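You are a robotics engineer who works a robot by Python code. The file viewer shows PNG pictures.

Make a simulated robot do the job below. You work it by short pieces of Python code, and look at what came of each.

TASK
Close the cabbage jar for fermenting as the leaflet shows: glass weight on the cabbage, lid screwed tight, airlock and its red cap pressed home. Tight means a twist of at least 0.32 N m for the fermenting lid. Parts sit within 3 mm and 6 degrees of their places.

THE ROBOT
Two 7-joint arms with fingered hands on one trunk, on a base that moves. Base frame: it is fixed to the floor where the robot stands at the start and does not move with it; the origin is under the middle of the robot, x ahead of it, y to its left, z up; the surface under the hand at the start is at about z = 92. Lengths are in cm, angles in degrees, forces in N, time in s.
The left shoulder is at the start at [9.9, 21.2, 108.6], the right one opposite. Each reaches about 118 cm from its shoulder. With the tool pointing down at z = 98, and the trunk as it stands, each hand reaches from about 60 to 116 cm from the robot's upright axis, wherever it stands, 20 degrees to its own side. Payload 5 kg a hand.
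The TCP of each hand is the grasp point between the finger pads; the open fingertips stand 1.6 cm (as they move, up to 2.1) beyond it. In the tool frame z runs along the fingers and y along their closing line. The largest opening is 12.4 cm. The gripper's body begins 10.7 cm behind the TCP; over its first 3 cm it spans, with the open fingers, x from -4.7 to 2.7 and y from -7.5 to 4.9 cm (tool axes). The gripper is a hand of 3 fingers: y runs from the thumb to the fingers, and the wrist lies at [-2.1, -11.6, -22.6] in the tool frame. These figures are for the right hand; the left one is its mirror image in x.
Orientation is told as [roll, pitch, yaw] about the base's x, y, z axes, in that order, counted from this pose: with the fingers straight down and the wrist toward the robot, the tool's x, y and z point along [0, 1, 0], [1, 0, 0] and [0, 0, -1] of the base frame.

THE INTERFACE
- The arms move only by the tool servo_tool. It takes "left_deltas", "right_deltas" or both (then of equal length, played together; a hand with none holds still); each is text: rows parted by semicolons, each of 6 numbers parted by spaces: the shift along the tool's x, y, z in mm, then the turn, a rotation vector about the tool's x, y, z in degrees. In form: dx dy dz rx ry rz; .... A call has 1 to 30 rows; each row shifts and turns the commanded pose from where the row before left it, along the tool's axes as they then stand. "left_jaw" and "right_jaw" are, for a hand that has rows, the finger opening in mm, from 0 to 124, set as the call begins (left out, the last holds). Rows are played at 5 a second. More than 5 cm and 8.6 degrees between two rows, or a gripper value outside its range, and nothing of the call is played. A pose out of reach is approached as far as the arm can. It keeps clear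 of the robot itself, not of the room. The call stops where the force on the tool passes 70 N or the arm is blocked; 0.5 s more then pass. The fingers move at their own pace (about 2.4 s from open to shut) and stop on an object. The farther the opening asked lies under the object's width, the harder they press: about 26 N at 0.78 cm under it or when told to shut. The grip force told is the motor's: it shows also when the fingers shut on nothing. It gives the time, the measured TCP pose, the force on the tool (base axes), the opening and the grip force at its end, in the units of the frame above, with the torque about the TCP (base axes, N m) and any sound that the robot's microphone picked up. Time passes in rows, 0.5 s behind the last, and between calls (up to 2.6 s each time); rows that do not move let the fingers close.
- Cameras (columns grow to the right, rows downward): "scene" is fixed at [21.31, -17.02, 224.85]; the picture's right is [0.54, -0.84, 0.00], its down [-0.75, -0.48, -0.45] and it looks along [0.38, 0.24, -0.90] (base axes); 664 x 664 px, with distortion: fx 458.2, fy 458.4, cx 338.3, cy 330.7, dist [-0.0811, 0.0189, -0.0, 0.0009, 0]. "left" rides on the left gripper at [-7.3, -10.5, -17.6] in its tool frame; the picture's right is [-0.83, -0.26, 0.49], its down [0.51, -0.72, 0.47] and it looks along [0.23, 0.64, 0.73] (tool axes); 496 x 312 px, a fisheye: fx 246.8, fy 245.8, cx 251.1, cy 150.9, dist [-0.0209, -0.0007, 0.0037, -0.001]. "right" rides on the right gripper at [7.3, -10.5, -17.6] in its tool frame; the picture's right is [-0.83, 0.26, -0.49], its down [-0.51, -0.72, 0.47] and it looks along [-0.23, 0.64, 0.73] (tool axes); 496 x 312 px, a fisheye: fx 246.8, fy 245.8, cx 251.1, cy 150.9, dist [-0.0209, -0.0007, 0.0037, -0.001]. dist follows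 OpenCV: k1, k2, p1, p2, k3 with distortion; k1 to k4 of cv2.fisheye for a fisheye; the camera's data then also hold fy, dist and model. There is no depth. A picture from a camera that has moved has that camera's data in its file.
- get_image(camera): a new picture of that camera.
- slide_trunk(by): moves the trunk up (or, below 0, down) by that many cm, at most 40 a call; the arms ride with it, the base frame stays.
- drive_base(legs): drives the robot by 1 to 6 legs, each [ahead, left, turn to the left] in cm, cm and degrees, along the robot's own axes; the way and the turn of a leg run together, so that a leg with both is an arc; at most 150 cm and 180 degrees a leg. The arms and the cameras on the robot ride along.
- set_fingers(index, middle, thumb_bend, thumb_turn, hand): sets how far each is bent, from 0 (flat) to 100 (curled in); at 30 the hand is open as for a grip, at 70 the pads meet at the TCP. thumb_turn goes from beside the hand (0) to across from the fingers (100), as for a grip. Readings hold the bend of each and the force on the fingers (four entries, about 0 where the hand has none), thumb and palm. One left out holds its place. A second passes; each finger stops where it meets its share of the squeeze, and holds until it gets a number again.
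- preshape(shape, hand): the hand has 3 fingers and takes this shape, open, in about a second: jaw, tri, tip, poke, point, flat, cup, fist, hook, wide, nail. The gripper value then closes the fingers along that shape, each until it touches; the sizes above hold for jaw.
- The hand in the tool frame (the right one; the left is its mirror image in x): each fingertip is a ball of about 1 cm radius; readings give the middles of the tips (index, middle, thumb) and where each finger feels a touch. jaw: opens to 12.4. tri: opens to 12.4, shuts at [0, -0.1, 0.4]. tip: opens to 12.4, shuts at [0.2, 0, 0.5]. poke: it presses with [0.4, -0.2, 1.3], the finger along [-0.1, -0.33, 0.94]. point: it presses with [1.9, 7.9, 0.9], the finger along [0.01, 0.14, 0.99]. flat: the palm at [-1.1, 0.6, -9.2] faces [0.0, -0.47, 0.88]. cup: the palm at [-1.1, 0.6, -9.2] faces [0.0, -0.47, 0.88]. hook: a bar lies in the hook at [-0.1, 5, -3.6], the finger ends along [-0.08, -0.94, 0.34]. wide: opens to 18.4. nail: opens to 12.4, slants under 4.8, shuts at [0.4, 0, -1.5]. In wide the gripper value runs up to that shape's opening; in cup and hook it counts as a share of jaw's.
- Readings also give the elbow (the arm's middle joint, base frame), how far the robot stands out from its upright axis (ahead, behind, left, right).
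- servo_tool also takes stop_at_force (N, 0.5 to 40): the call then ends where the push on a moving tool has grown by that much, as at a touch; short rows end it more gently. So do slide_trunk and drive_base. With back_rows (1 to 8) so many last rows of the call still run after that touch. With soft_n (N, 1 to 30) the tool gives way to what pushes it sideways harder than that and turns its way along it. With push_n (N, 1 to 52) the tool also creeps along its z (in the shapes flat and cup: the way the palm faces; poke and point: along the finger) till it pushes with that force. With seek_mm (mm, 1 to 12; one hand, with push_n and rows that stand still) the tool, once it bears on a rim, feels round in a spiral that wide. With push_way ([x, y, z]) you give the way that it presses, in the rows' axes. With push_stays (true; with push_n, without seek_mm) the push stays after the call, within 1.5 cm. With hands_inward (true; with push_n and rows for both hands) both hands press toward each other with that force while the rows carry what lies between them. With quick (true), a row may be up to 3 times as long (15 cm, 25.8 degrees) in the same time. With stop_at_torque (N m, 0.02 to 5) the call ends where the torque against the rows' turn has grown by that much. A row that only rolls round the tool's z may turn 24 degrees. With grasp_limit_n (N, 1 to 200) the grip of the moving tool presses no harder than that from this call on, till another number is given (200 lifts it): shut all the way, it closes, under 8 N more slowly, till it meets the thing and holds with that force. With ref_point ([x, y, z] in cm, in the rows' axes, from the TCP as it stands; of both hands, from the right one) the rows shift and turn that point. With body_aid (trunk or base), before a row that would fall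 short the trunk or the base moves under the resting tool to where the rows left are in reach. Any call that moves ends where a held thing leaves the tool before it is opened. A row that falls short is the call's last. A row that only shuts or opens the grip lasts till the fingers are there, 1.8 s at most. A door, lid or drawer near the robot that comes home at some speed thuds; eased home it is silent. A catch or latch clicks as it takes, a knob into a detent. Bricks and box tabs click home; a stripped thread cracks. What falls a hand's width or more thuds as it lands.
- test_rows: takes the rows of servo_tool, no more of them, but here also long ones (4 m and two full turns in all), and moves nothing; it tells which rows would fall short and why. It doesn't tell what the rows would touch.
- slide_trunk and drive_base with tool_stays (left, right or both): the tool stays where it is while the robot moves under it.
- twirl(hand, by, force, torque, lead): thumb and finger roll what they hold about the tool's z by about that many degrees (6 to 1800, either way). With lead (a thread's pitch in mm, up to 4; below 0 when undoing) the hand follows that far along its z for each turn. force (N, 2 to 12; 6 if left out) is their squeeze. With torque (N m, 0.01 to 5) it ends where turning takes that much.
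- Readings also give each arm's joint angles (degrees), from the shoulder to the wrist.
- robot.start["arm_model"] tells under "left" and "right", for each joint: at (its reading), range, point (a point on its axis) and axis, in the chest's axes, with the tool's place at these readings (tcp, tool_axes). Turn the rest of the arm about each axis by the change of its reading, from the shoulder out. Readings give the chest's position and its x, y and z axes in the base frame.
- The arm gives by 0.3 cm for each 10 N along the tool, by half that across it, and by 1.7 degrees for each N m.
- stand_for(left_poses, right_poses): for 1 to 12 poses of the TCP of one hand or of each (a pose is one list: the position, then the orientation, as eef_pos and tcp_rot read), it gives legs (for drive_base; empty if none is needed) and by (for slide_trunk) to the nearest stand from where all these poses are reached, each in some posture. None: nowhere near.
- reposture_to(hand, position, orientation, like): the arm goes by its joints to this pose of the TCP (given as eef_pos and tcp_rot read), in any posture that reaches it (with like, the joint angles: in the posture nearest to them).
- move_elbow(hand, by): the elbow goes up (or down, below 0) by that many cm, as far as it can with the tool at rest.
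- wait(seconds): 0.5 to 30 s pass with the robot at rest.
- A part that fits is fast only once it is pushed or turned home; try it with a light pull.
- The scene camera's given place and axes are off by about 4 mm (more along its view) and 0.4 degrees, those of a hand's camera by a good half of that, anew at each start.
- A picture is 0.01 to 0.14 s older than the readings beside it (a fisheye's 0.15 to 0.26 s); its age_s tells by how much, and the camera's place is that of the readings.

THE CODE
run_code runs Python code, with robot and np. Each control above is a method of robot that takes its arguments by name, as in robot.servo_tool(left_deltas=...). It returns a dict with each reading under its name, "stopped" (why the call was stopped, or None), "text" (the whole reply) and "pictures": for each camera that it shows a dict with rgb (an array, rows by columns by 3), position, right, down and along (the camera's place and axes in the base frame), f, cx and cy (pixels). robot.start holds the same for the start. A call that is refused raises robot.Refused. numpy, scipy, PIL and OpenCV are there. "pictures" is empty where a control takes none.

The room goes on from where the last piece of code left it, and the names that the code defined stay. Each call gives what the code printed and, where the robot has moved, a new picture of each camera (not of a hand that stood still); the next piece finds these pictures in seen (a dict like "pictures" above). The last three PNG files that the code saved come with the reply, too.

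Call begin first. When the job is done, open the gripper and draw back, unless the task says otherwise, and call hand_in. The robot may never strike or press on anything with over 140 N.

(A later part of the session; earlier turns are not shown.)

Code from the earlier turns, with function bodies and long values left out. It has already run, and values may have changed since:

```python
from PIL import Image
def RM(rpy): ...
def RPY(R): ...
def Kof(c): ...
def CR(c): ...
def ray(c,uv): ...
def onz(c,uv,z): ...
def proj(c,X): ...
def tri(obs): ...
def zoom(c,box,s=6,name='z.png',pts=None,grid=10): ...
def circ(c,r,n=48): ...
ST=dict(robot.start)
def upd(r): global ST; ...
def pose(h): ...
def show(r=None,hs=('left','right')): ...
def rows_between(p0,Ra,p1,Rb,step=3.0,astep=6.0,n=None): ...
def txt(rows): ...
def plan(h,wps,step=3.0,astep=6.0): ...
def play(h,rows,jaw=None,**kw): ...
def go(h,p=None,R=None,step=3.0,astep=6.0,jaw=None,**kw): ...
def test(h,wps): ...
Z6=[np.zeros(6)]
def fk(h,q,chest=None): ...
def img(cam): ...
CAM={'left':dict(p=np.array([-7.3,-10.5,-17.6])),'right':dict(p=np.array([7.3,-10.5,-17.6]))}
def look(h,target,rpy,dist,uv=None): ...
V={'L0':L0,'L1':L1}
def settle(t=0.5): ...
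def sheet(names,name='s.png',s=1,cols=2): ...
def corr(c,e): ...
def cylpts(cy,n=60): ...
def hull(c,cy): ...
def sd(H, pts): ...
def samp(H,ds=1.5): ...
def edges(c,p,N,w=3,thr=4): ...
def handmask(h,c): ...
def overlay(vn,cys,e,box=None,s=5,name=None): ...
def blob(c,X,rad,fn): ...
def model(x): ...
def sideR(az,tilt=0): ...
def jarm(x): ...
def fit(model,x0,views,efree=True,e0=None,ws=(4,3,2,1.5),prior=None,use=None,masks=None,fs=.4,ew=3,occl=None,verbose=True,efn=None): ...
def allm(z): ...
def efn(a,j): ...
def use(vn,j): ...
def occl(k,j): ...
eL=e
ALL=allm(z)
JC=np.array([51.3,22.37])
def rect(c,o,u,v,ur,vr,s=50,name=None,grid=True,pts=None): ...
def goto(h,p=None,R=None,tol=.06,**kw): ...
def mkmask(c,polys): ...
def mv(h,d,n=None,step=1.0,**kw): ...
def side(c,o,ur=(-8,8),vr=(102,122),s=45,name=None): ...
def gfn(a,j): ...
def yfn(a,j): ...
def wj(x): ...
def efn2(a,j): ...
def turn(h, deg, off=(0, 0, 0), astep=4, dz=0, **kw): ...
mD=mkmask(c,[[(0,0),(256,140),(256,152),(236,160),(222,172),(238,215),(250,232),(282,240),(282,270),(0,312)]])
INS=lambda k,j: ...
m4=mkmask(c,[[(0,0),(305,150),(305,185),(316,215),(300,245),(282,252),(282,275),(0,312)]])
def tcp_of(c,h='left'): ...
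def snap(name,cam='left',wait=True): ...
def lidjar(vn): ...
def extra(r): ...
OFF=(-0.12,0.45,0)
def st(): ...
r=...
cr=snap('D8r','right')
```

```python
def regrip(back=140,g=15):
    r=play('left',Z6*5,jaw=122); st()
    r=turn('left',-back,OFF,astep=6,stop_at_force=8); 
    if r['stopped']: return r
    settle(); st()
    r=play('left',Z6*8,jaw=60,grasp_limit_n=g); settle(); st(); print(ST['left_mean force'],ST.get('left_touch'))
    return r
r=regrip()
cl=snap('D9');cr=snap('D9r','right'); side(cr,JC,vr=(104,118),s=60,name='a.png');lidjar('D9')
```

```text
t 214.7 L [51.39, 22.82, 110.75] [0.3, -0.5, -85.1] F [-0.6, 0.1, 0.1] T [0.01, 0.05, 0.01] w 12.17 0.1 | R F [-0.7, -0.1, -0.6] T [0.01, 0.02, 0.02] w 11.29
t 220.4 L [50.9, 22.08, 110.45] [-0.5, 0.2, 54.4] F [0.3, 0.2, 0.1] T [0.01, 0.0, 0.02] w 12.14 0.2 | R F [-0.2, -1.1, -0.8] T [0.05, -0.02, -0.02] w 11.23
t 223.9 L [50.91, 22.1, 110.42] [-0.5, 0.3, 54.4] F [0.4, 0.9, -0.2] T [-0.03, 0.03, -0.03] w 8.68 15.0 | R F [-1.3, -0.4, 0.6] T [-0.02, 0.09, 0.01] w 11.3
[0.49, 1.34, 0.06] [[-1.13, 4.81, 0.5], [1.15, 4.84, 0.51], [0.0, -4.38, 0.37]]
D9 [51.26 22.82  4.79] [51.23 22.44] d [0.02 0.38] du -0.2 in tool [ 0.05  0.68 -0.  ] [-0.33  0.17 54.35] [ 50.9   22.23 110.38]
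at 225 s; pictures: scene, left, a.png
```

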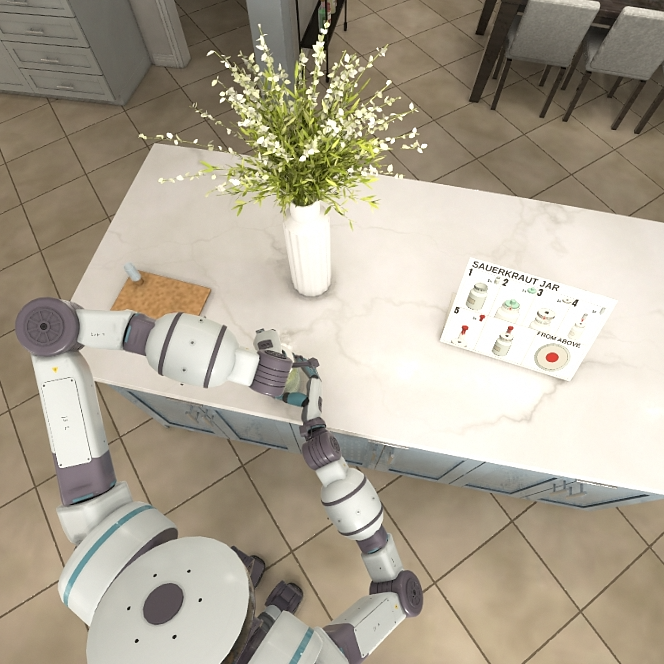

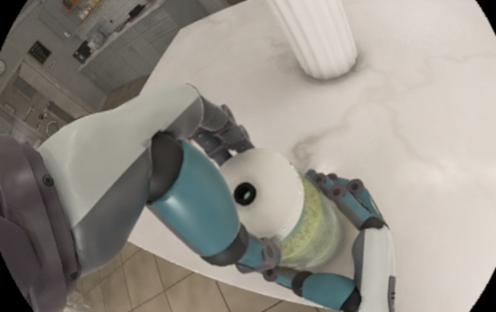

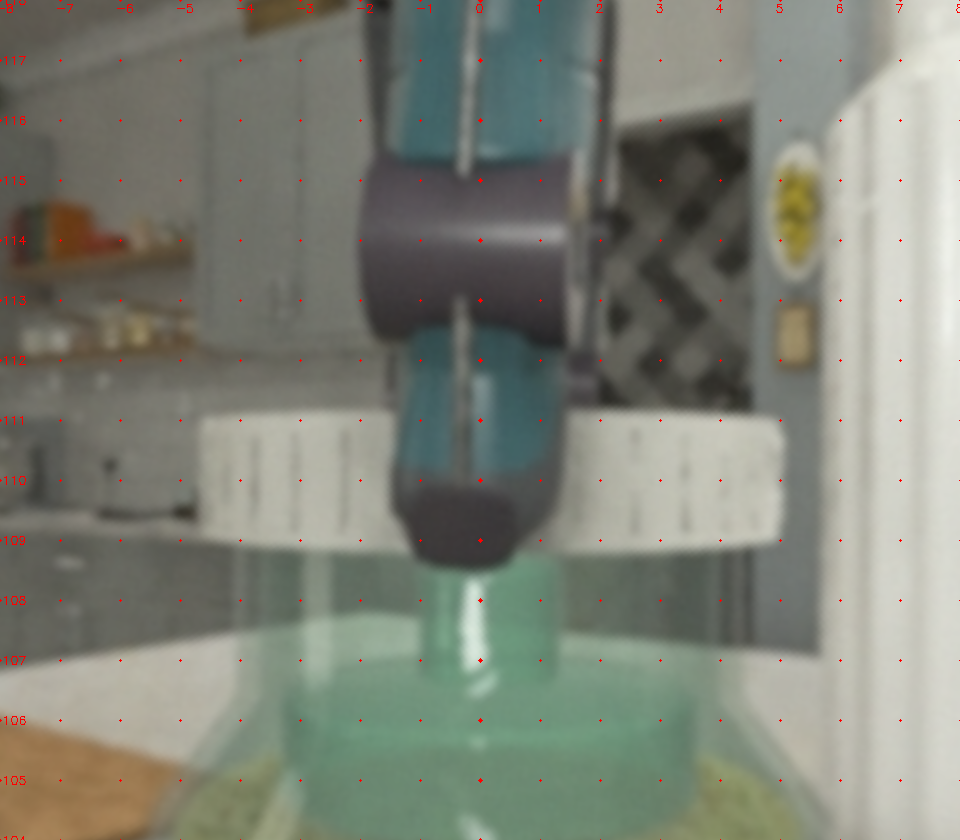

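```python
OFF=(-0.03,0.35,0)
for i in range(4):
    r=turn('left',35,OFF,astep=1.75,push_n=4,stop_at_torque=0.2); st(); extra(r)
    if r['stopped']: break
cl=snap('D10');cr=snap('D10r','right'); side(cr,JC,vr=(104,118),s=60,name='a.png');st()
```

```text
t 229.3 L [50.94, 22.39, 110.2] [-0.3, 0.3, 19.8] F [-0.3, 0.7, 5.7] T [-0.01, 0.07, 0.07] w 8.78 14.6 | R F [-0.8, -1.4, 0.7] T [0.04, -0.1, 0.01] w 11.24
["left joints allow a turn about the tool's z of: [250.0, -90.0]"]
t 233.7 L [50.78, 22.52, 110.21] [0.1, -0.4, -15.3] F [2.6, 3.1, 4.7] T [-0.02, 0.0, 0.11] w 8.55 14.9 | R F [-1.8, -2.5, -1.2] T [0.02, 0.02, -0.03] w 11.28
["left joints allow a turn about the tool's z of: [210.0, -130.0]"]
t 238.2 L [51.07, 22.62, 110.08] [-0.1, -0.3, -50.2] F [2.6, 2.5, 5.8] T [0.03, 0.02, 0.06] w 8.62 14.6 | R F [-1.0, -1.5, 0.2] T [0.0, -0.05, -0.04] w 11.18
["left joints allow a turn about the tool's z of: [180.0, -160.0]"]
t 242.6 L [51.15, 22.75, 109.98] [0.4, -0.4, -85.2] F [4.2, -0.2, 3.3] T [0.04, -0.01, 0.06] w 8.69 14.8 | R F [-2.3, -1.1, 0.1] T [0.03, 0.01, -0.05] w 11.24
["left joints allow a turn about the tool's z of: [140.0, -200.0]"]
t 243.6 L [51.14, 22.75, 109.98] [0.4, -0.4, -85.2] F [4.6, 0.0, 2.5] T [0.06, -0.03, 0.1] w 8.69 15.1 | R F [-2.3, -1.5, -0.1] T [0.05, -0.02, -0.05] w 11.2
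at 244 s; pictures: scene, left, a.png
```

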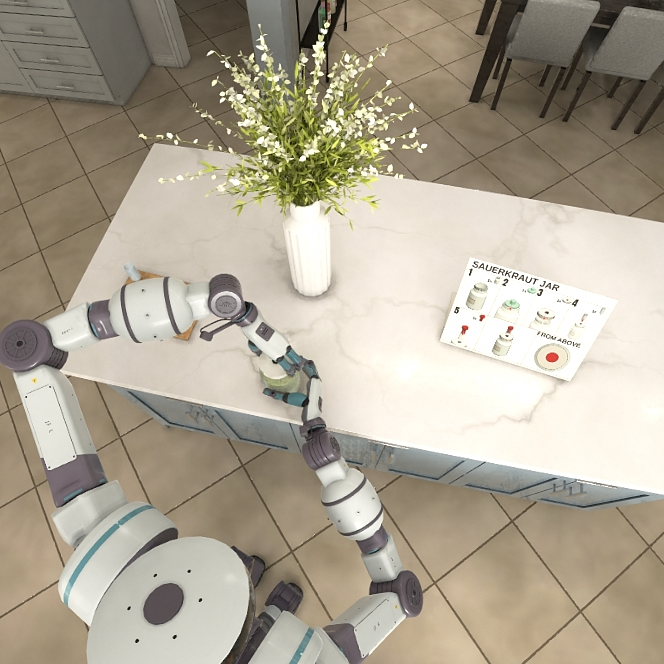

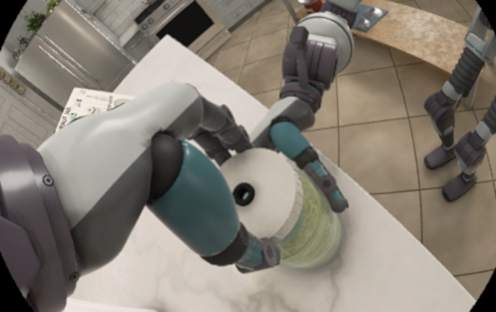

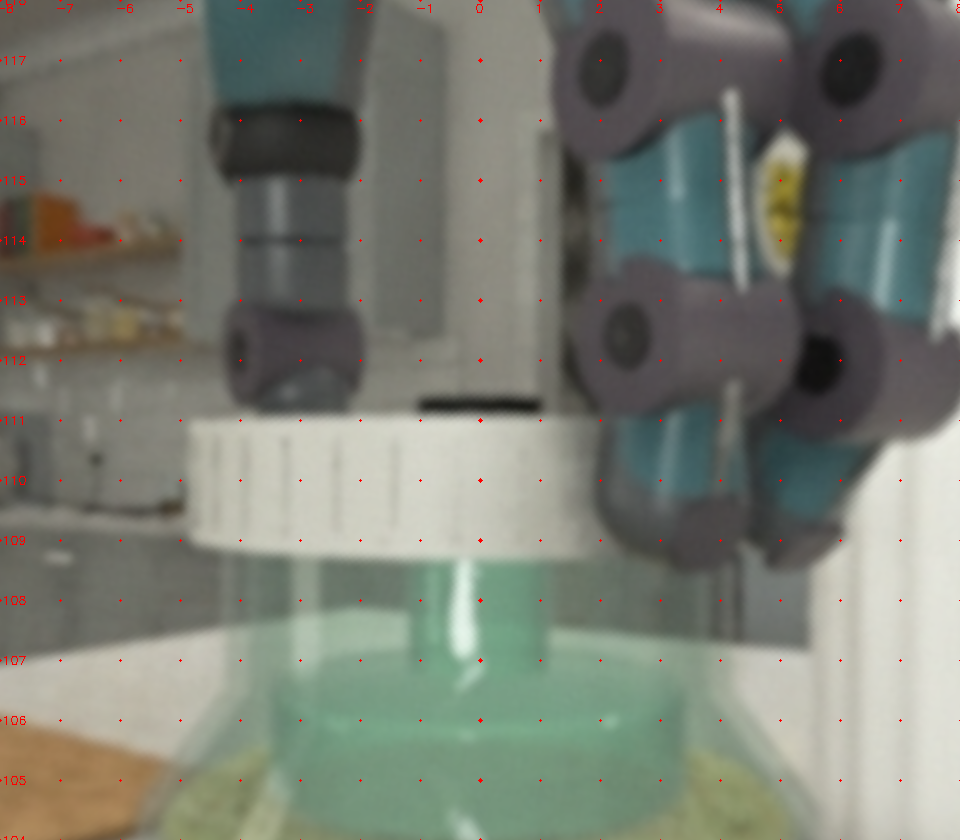

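```python
r=play('left',Z6*5,jaw=122); r=mv('left',[0.12,0.03,0.55],n=2)
r=regrip()
if not r['stopped']:
  for i in range(4):
    r=turn('left',35,OFF,astep=1.75,push_n=3,stop_at_torque=0.2); st(); extra(r)
    if r['stopped']: break
cl=snap('D11');cr=snap('D11r','right'); side(cr,JC,vr=(104,118),s=60,name='a.png');st()
```

```text
t 248.6 L [51.12, 22.55, 110.34] [0.3, -0.3, -85.3] F [0.2, 1.2, 0.3] T [-0.03, -0.02, -0.03] w 12.09 0.0 | R F [-0.2, -1.4, -0.6] T [0.04, -0.03, -0.04] w 11.25
t 254.5 L [50.96, 21.95, 110.49] [-0.4, 0.1, 54.5] F [0.8, 0.3, -0.3] T [-0.01, -0.01, -0.01] w 12.08 0.0 | R F [-0.5, -3.0, 0.7] T [0.03, -0.03, -0.03] w 11.23
t 257.7 L [50.93, 22.23, 110.48] [-0.3, 0.0, 54.3] F [2.9, 3.9, -0.4] T [0.02, 0.02, 0.0] w 8.61 15.2 | R F [-2.3, -3.6, -0.1] T [0.06, 0.03, -0.03] w 11.27
[1.69, 2.95, 0.36] [[-1.0, 4.84, 0.53], [1.17, 4.87, 0.5], [0.04, -4.29, 0.46]]
t 262.0 L [50.91, 22.26, 110.31] [-0.1, -0.2, 20.0] F [2.2, 3.1, 5.1] T [-0.05, 0.04, 0.06] w 8.65 15.4 | R F [-1.2, -2.7, 0.6] T [0.03, -0.02, -0.03] w 11.27
["left joints allow a turn about the tool's z of: [250.0, -90.0]"]
t 266.6 L [50.81, 22.46, 110.22] [0.0, -0.5, -15.3] F [4.9, 0.2, 2.8] T [-0.03, 0.0, 0.04] w 8.61 14.4 | R F [-3.0, -3.1, 0.6] T [0.01, 0.01, -0.05] w 11.27
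["left joints allow a turn about the tool's z of: [210.0, -130.0]"]
t 270.9 L [50.9, 22.6, 110.27] [0.0, -0.3, -50.3] F [2.3, -1.4, 2.9] T [0.04, -0.03, 0.08] w 8.47 14.3 | R F [-1.7, -1.9, 0.1] T [0.04, -0.01, 0.0] w 11.28
["left joints allow a turn about the tool's z of: [180.0, -160.0]"]
t 275.3 L [51.21, 22.62, 110.29] [0.4, -0.1, -85.1] F [0.9, 1.3, 2.1] T [0.07, -0.03, 0.07] w 8.63 15.1 | R F [-0.1, -1.7, 0.3] T [0.03, -0.04, 0.0] w 11.28
["left joints allow a turn about the tool's z of: [140.0, -200.0]"]
t 276.4 L [51.21, 22.62, 110.29] [0.5, -0.1, -85.1] F [0.7, 1.5, 2.7] T [0.03, -0.02, 0.08] w 8.63 15.5 | R F [-1.4, -2.2, 0.4] T [0.06, -0.04, -0.03] w 11.28
at 276 s; pictures: scene, a.png
```

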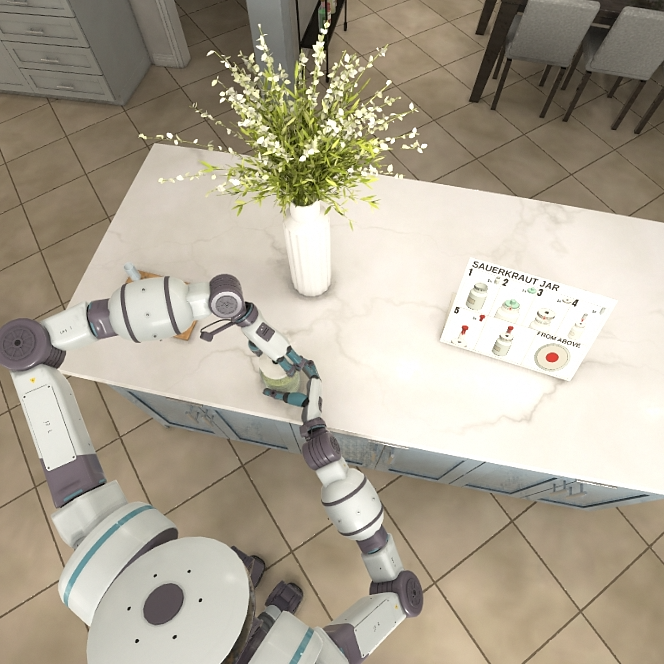

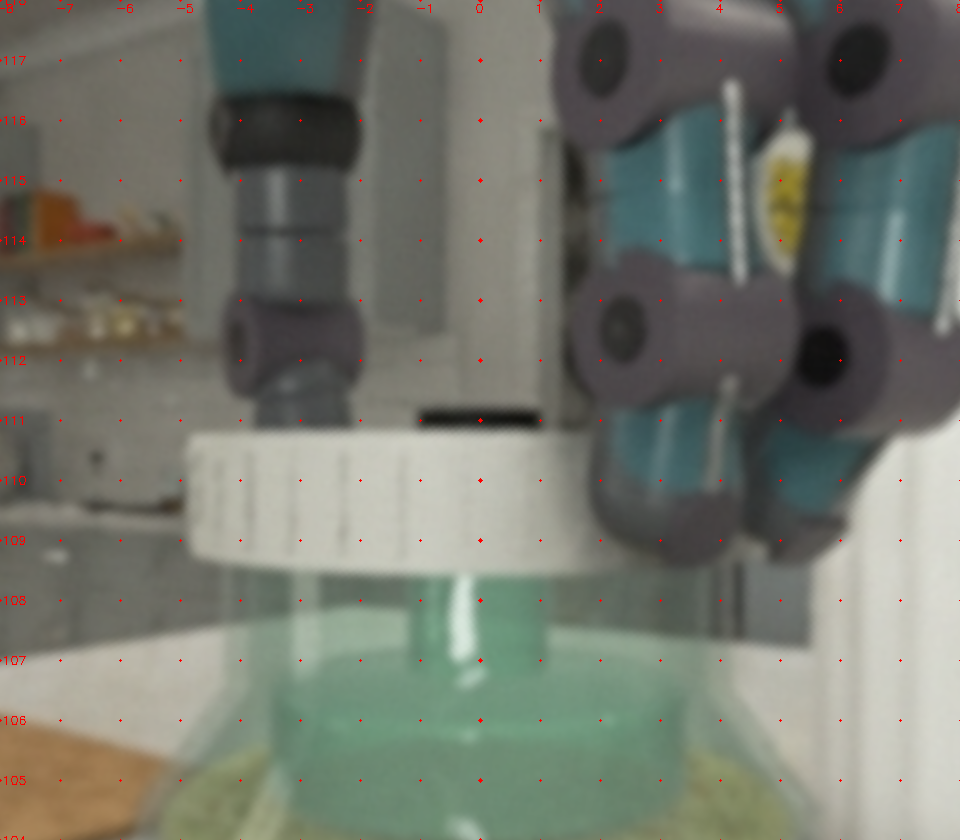

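```python
r=play('left',Z6*5,jaw=122); r=mv('left',[0.15,0.12,0.1],n=1)
r=regrip()
if not r['stopped']:
  for i in range(4):
    r=turn('left',30,OFF,astep=1.25,push_n=3,stop_at_torque=0.2); st(); extra(r)
    if r['stopped']: break
cl=snap('D12');cr=snap('D12r','right'); side(cr,JC,vr=(104,118),s=60,name='a.png');st()
```

```text
t 280.6 L [51.17, 22.74, 110.28] [0.4, -0.1, -85.1] F [-0.2, 1.0, -0.6] T [0.02, -0.02, 0.01] w 11.94 0.0 | R F [-1.2, -2.6, -0.8] T [0.02, 0.0, 0.0] w 11.28
t 286.5 L [51.04, 22.04, 110.23] [-0.5, 0.0, 54.5] F [0.0, 0.1, 1.0] T [0.0, -0.04, 0.0] w 11.94 0.0 | R F [-2.4, -2.9, 0.3] T [0.05, -0.1, -0.03] w 11.24
t 289.7 L [51.06, 22.13, 110.07] [-0.5, -0.2, 54.4] F [2.0, 3.3, 0.2] T [-0.01, 0.02, -0.03] w 8.62 14.8 | R F [-1.5, -4.1, -0.3] T [0.02, 0.04, 0.01] w 11.26
[1.46, 2.5, 0.17] [[-1.08, 4.81, 0.5], [1.18, 4.69, 0.59], [-0.15, -4.27, 0.35]]
STOPPED: stopped in row 9 (left hand): the torque grew by the amount asked; the commanded pose is now the measured one
t 293.2 L [50.92, 22.34, 110.11] [-0.2, -0.2, 44.5] F [0.9, 1.6, 0.8] T [-0.01, 0.06, 0.11] w 8.42 15.6 | R F [-0.7, -0.3, 0.5] T [0.04, -0.04, -0.01] w 11.23
["left joints allow a turn about the tool's z of: [270.0, -60.0]", 'stopped in row 9 (left hand): the torque grew by the amount asked; the commanded pose is now the measured one']
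t 294.2 L [50.92, 22.34, 110.11] [-0.3, -0.1, 44.5] F [1.5, 1.6, 0.2] T [-0.03, 0.06, 0.12] w 8.42 15.1 | R F [-1.5, -0.6, -0.6] T [0.05, -0.01, -0.02] w 11.23
at 294 s; pictures: scene, left, a.png
```

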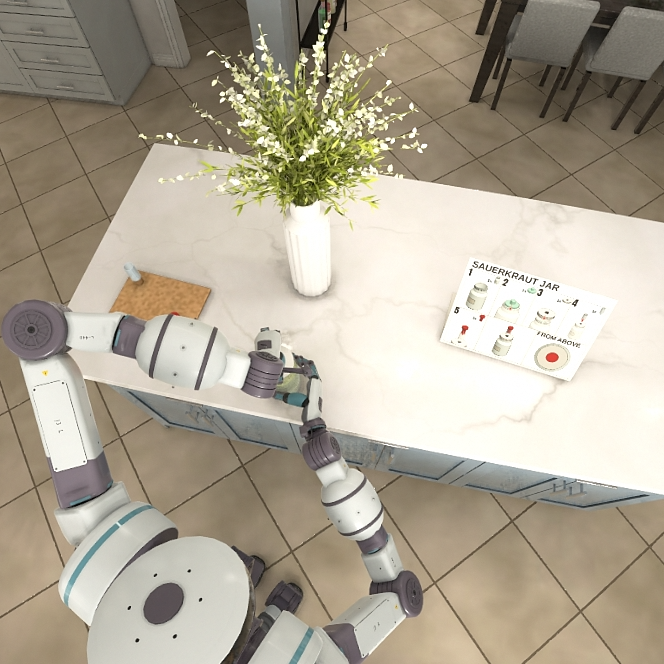

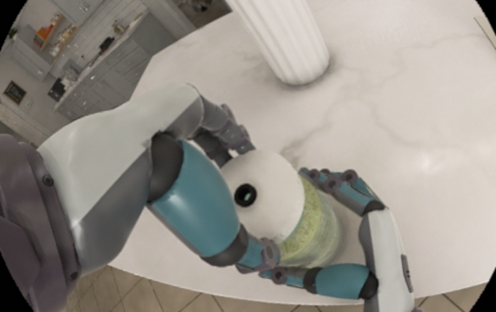

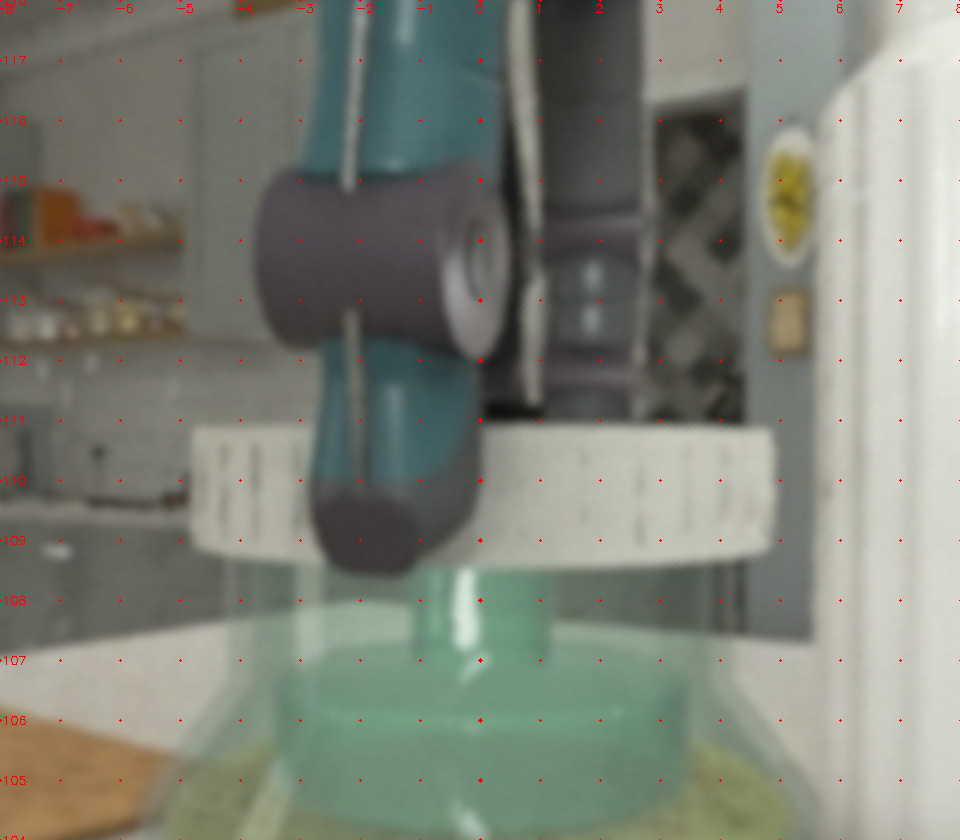

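```python
def tq(n=3):
    T=[]
    for i in range(n): r=settle(.5); T.append([ST['left_ft_torque'][2],ST['right_ft_torque'][2]])
    return np.mean(T,0)
for i in range(16):
    r=turn('left',2,OFF,astep=.5); t=tq(); print(i,ST['left_tcp_rot'][2],t,ST['left_wrist_force'],ST['left_gripper_width']); 
    e=[l for l in r['text'].split('\n') if 'sound' in l or 'crack' in l or 'hear' in l]
    if e: print(e)
    if t[0]>0.42 or r['stopped'] or e: break
cl=snap('D13');cr=snap('D13r','right'); st()
```

```text
0 42.8 [ 0.24 -0.01] [1.1, 1.5, 2.3] 8.48
1 41.0 [ 0.27 -0.05] [3.5, 0.6, 0.3] 8.5
2 39.1 [ 0.32 -0.12] [-0.1, 0.6, -0.3] 8.52
3 37.2 [ 0.36 -0.12] [2.1, 1.1, -0.5] 8.48
4 35.0 [ 0.39 -0.17] [1.1, 1.1, 0.0] 8.48
5 33.1 [ 0.39 -0.39] [-0.1, 3.7, -0.3] 8.48
6 31.2 [ 0.41 -0.4 ] [1.8, 2.3, 1.1] 8.47
7 29.2 [ 0.46 -0.45] [3.1, 3.7, 1.0] 8.5
t 315.6 L [50.87, 22.21, 110.02] [-0.2, -0.3, 29.2] F [3.0, 4.9, 1.1] T [0.03, -0.02, 0.4] w 8.5 15.1 | R F [-1.2, -1.7, 0.0] T [0.03, -0.1, -0.43] w 11.21
at 316 s; pictures: scene, left
```

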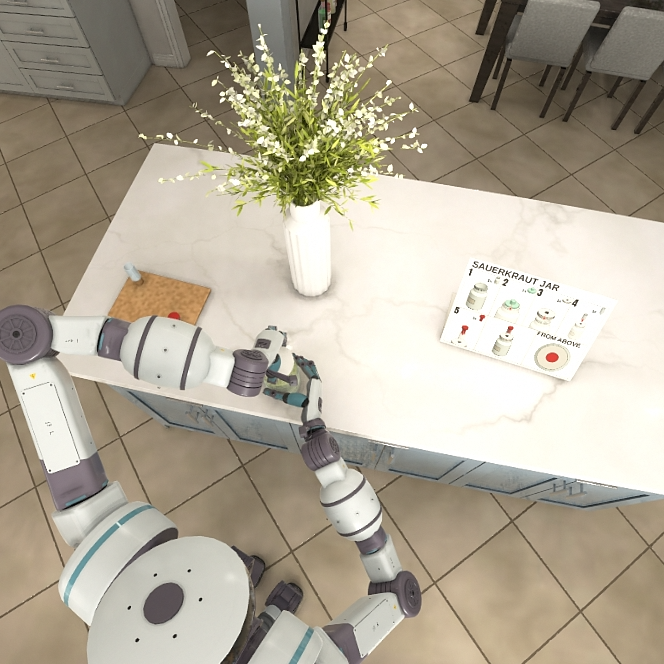

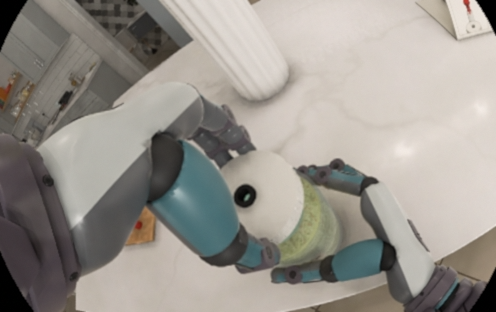

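```python
for i in range(4):
    r=turn('left',1.5,OFF,astep=.5); t=tq(4); print(i,ST['left_tcp_rot'][2],t,ST['left_wrist_force']); extra(r)
    if t[0]>0.49 or r['stopped']: break
cl=snap('D14');cr=snap('D14r','right')
r=play('left',Z6*6,jaw=122); extra(r); st()
r=mv('left',[0,0,6],step=1.5); 
r=go('left',look('left',np.r_[JC,110.5],[0,0,0],27,(320,180)),[0,0,0]); c=snap('D15'); cr=snap('D15r','right'); st()
side(cr,JC,vr=(101,116),s=60,name='a.png');
```

```text
0 27.8 [ 0.45 -0.43] [3.4, 3.1, 0.7]
["left joints allow a turn about the tool's z of: [250.0, -80.0]"]
1 26.5 [ 0.45 -0.44] [4.7, 3.1, 0.1]
["left joints allow a turn about the tool's z of: [250.0, -80.0]"]
2 24.8 [ 0.45 -0.44] [4.4, 3.5, 0.3]
["left joints allow a turn about the tool's z of: [250.0, -90.0]"]
3 22.9 [ 0.38 -0.34] [2.9, 3.1, 1.0]
["left joints allow a turn about the tool's z of: [250.0, -90.0]"]
["left joints allow a turn about the tool's z of: [250.0, -90.0]"]
t 335.1 L [50.98, 22.32, 109.87] [-0.1, -0.6, 23.0] F [-0.3, 0.1, -0.6] T [0.0, 0.02, 0.02] w 11.62 0.0 | R F [0.1, -0.1, -0.1] T [-0.04, -0.02, -0.06] w 10.75
t 338.6 L [49.72, 28.41, 116.79] [0.2, 0.0, 0.1] F [0.3, -0.3, -0.1] T [-0.02, 0.03, -0.03] w 11.62 0.0 | R F [-0.6, -0.5, 0.3] T [-0.02, 0.02, -0.04] w 10.75
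at 339 s; pictures: scene, right, left, a.png
```

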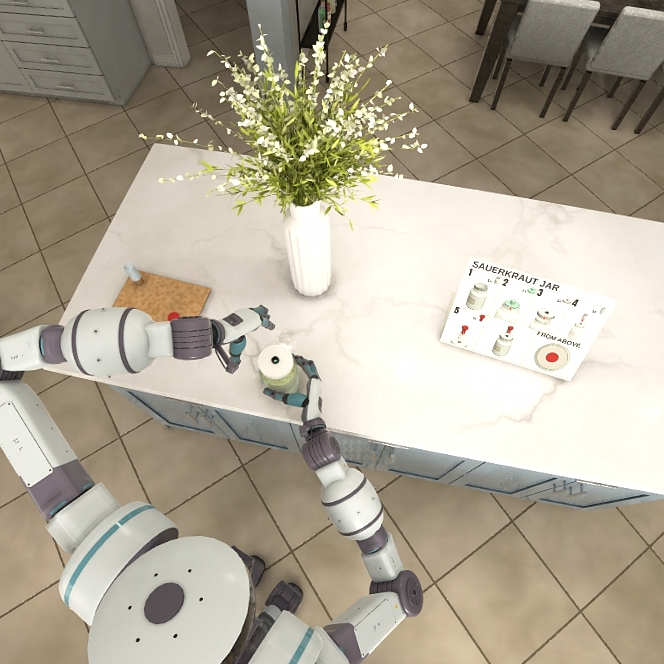

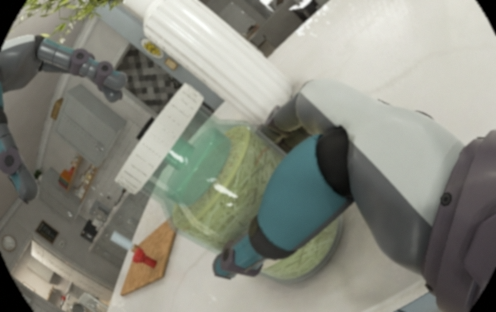

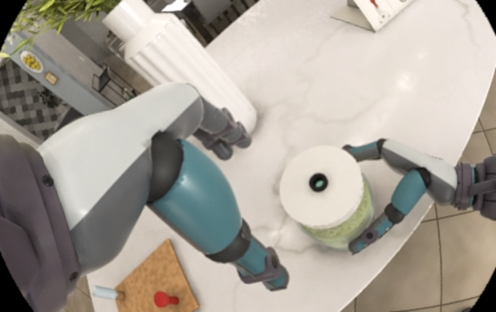

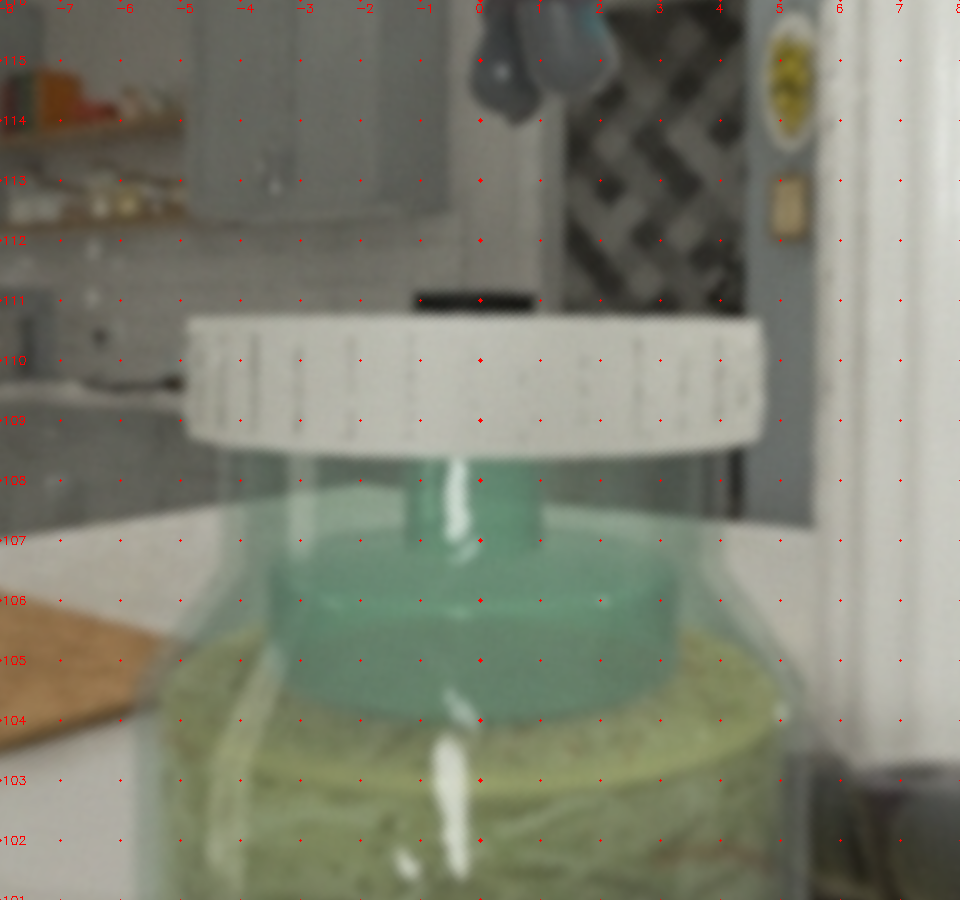

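```python
r=settle(); print(r['text'])
ims=[zoom(V[n],(150,100,360,300),3,None,grid=0) for n in ('D12r','D13r','D14r','D15r')]
Image.fromarray(np.vstack([np.hstack(ims[:2]),np.hstack(ims[2:])])).save('a.png')
ims=[zoom(V[n],(210,120,400,300),3,None,grid=0) for n in ('D12','D13','D14')]
Image.fromarray(np.hstack(ims)).save('b.png')
def lidfit(vn,z=110.25,mask=None):
    xl,_=fit(lambda x:[(x[0],x[1],x[2],z-1.78,z),(x[0],x[1],0.97,z,z+.43)],[51.4,22.6,4.69],[vn],efree=False,e0=eL,masks=None if mask is None else {vn:mask},occl=INS,ws=(6,4,3,2,1.5)); return xl
print(lidfit('D15'))
```

```text
time: 339.1
left_eef_pos: [49.72, 28.41, 116.79]
left_tcp_rot: [0.2, 0.0, 0.1]
left_wrist_force: [-0.5, 0.4, 0.1]
left_mean force: [-0.37, -0.07, -0.07]
left_ft_torque: [0.02, -0.01, 0.02]
left_gripper_width: 11.62
left_grip_force: 0.1
left_shape: tri
left_bend: [31.0, 31.0, 33.0, 97.0]
left_finger forces: [0.0, 0.0, 0.0, 0.0, 0.0, 0.0]
left_fingertips: [[-1.21, 7.07, 0.37], [1.24, 7.1, 0.52], [-0.03, -7.09, 0.29]]
left_joint angles: [-8.7, 113.3, 52.1, 127.0, 81.0, -68.1, 60.1]
left_elbow: [9.17, 63.77, 138.99]
right_eef_pos: [51.32, 21.88, 100.09]
right_tcp_rot: [80.0, 0.0, -1.9]
right_wrist_force: [-0.6, 0.4, 1.3]
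right_mean force: [-0.46, -0.53, 0.69]
right_ft_torque: [0.01, 0.02, -0.09]
right_gripper_width: 10.75
right_grip_force: 20.0
right_shape: wide
right_bend: [37.0, 37.0, 35.0, 99.0]
right_finger forces: [7.7, 7.1, 0.0, 0.0, 15.3, 0.1]
right_fingertips: [[0.84, 5.87, 0.56], [-1.67, 5.94, 0.41], [-0.11, -6.31, 0.36]]
right_touch: [[0.86, 5.38, 0.55], [-1.59, 5.3, 0.57], [-0.02, -5.62, 0.19]]
right_joint angles: [59.1, 22.0, -52.0, 118.1, 17.0, -36.5, 106.8]
right_elbow: [19.93, -36.73, 85.07]
trunk travel left (down, up): [-42.5, 13.9]
robot x, y, heading: [-13.08, -0.06, -0.2]
stands out: [73.2, 26.2, 73.0, 45.3]
chest position: [-7.41, -0.06, 123.93]
chest axes: [[0.8835, -0.0017, -0.4684], [0.0019, 1.0, 0.0], [0.4684, -0.0009, 0.8835]]
n 214 med 0.144 rms 0.221
[51.23 22.77  4.69]
at 339 s; pictures: scene, a.png, b.png
```

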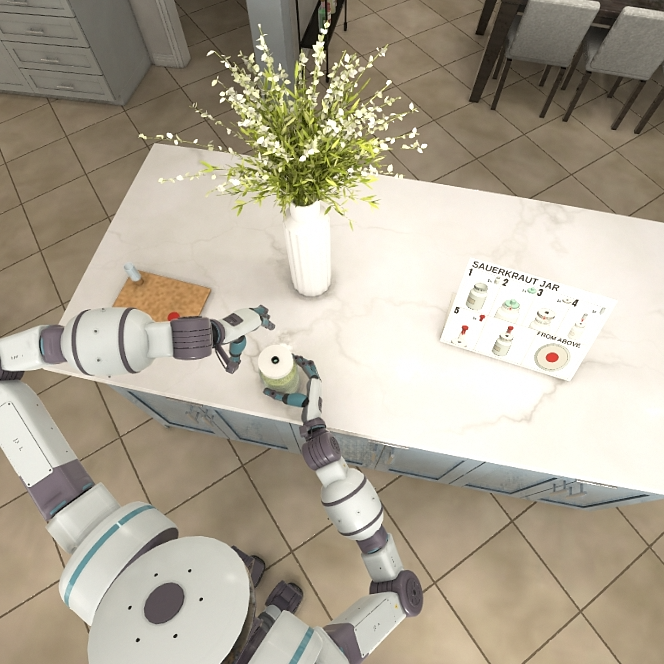

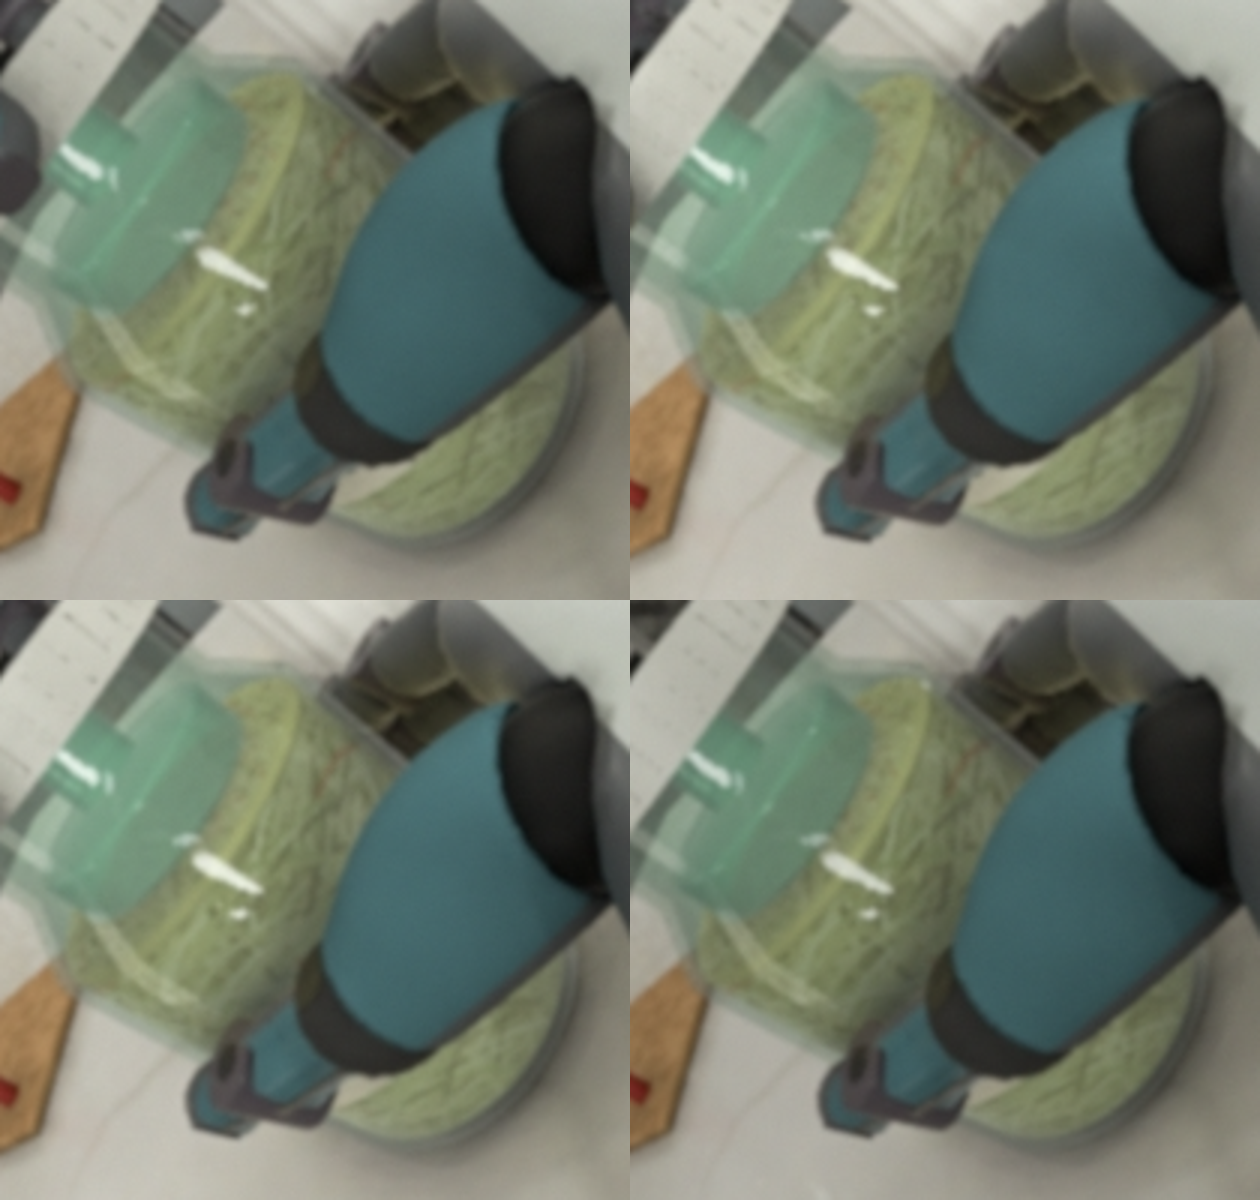

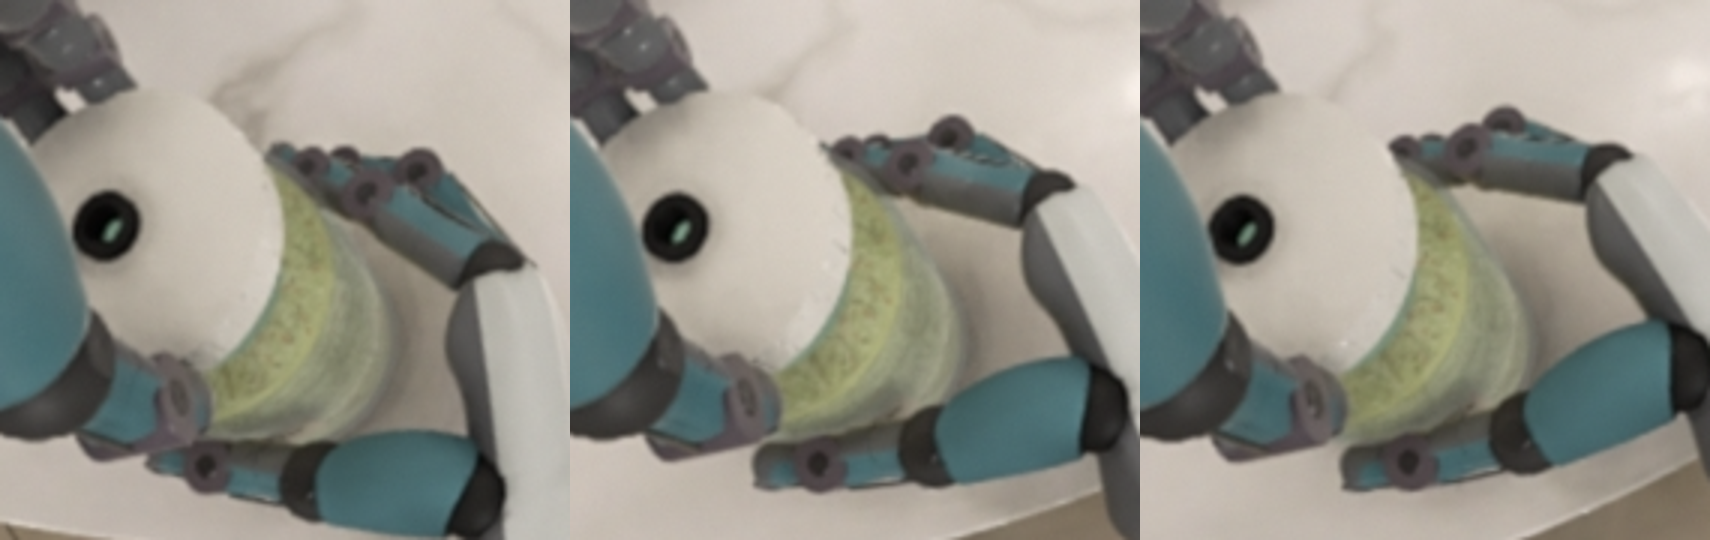

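```python
AIR=np.array([53.41,84.99])
r=play('left',plan('left',[([50,55,120],[0,0,-12]),(np.r_[AIR,114],[0,0,-12])]),jaw=65)
r=goto('left',np.r_[AIR,106.5],[0,0,-12],step=1.5); c=snap('A1'); show(r,['left'])
p,R=c['tcp']; tips=np.array(ST['left_fingertips'])@R.T+p; print(ST['left_fingertips'])
pts=np.vstack([cylpts(cy,40) for cy in ALL[4:8]]+[tips])
zoom(corr(c,eL),(190,130,350,290),6,'a.png',pts);
```

```text
left t 348.3 pos [53.39, 84.91, 106.43] rot [0.1, -0.1, -12.1] F [0.2, 0.4, -0.2] T [0.0, -0.02, 0.01] w 6.45 gf 0.0 
    q [-20.0, 99.2, 45.7, 58.9, 120.4, -61.7, -42.1] elb [3.93, 68.03, 127.9] ff [0.1, 0.0, 0.0, 0.1, 0.0, 0.0]
[[-1.22, 4.22, 0.44], [1.19, 4.13, 0.51], [-0.05, -4.31, 0.39]]
at 348 s; pictures: scene, left, a.png
```

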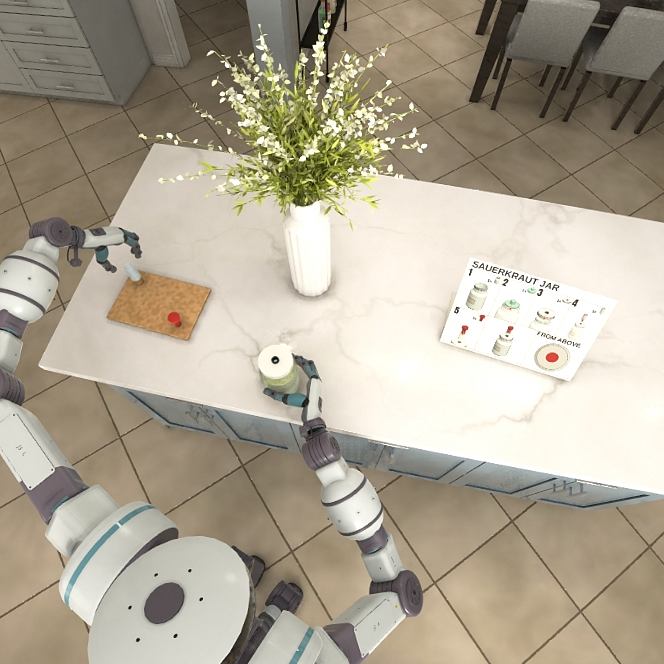

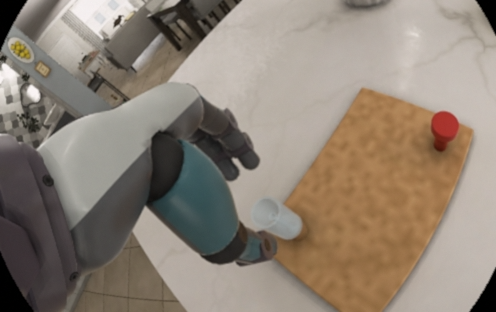

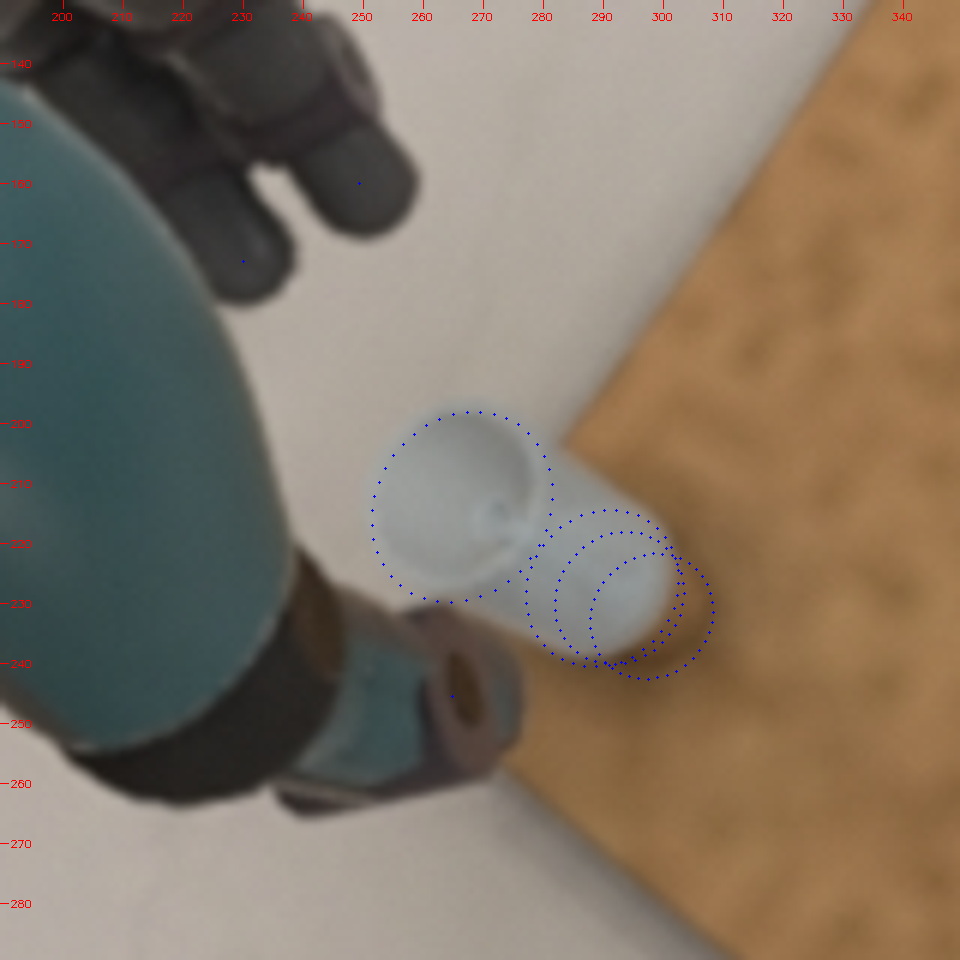

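```python
r=mv('left',[0,0.05,-6.9],step=.7,stop_at_force=3.5); settle(); st()
r=play('left',Z6*4,jaw=42); 
r=play('left',Z6*10,jaw=0,grasp_limit_n=15); settle(); st(); print(ST['left_mean force'],ST['left_fingertips'],ST.get('left_touch'))
c=snap('A2')
r=mv('left',[0,0,4],step=.25,stop_at_force=8); settle(1); st(); print(ST['left_mean force'],ST['left_fingertips'],ST.get('left_touch'))
c=snap('A3')
Image.fromarray(np.hstack([zoom(V[n],(210,140,330,270),6,None) for n in ('A2','A3')])).save('a.png')
```

```text
t 352.1 L [53.21, 84.91, 99.53] [0.0, -0.1, -12.1] F [-0.8, -1.2, -0.6] T [-0.01, 0.04, -0.02] w 6.45 0.0 | R F [-0.1, 1.3, -0.1] T [-0.02, -0.01, -0.11] w 10.7
t 357.4 L [53.22, 84.91, 99.53] [0.0, -0.1, -12.1] F [0.0, 0.1, -0.7] T [0.01, 0.0, 0.02] w 2.66 10.4 | R F [-1.3, 0.2, 0.0] T [-0.01, 0.01, -0.07] w 10.7
[-0.25, -0.05, 0.04] [[-1.17, 2.17, 0.47], [1.23, 2.4, 0.54], [-0.01, -2.35, 0.33]] [[-0.68, 1.59, 0.55], [0.97, 1.6, 0.5], [0.18, -1.55, 0.26]]
t 362.5 L [53.38, 84.93, 103.62] [0.1, -0.1, -12.1] F [1.1, -0.7, 0.2] T [0.0, 0.0, -0.01] w 2.65 10.0 | R F [-1.0, 0.1, 0.1] T [-0.01, 0.04, -0.12] w 10.69
[-0.14, 0.07, -0.16] [[-1.17, 2.17, 0.47], [1.23, 2.4, 0.54], [0.08, -2.29, 0.33]] [[-0.7, 1.6, 0.5], [0.99, 1.63, 0.52], [0.19, -1.49, 0.34]]
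at 363 s; pictures: scene, left, a.png
```

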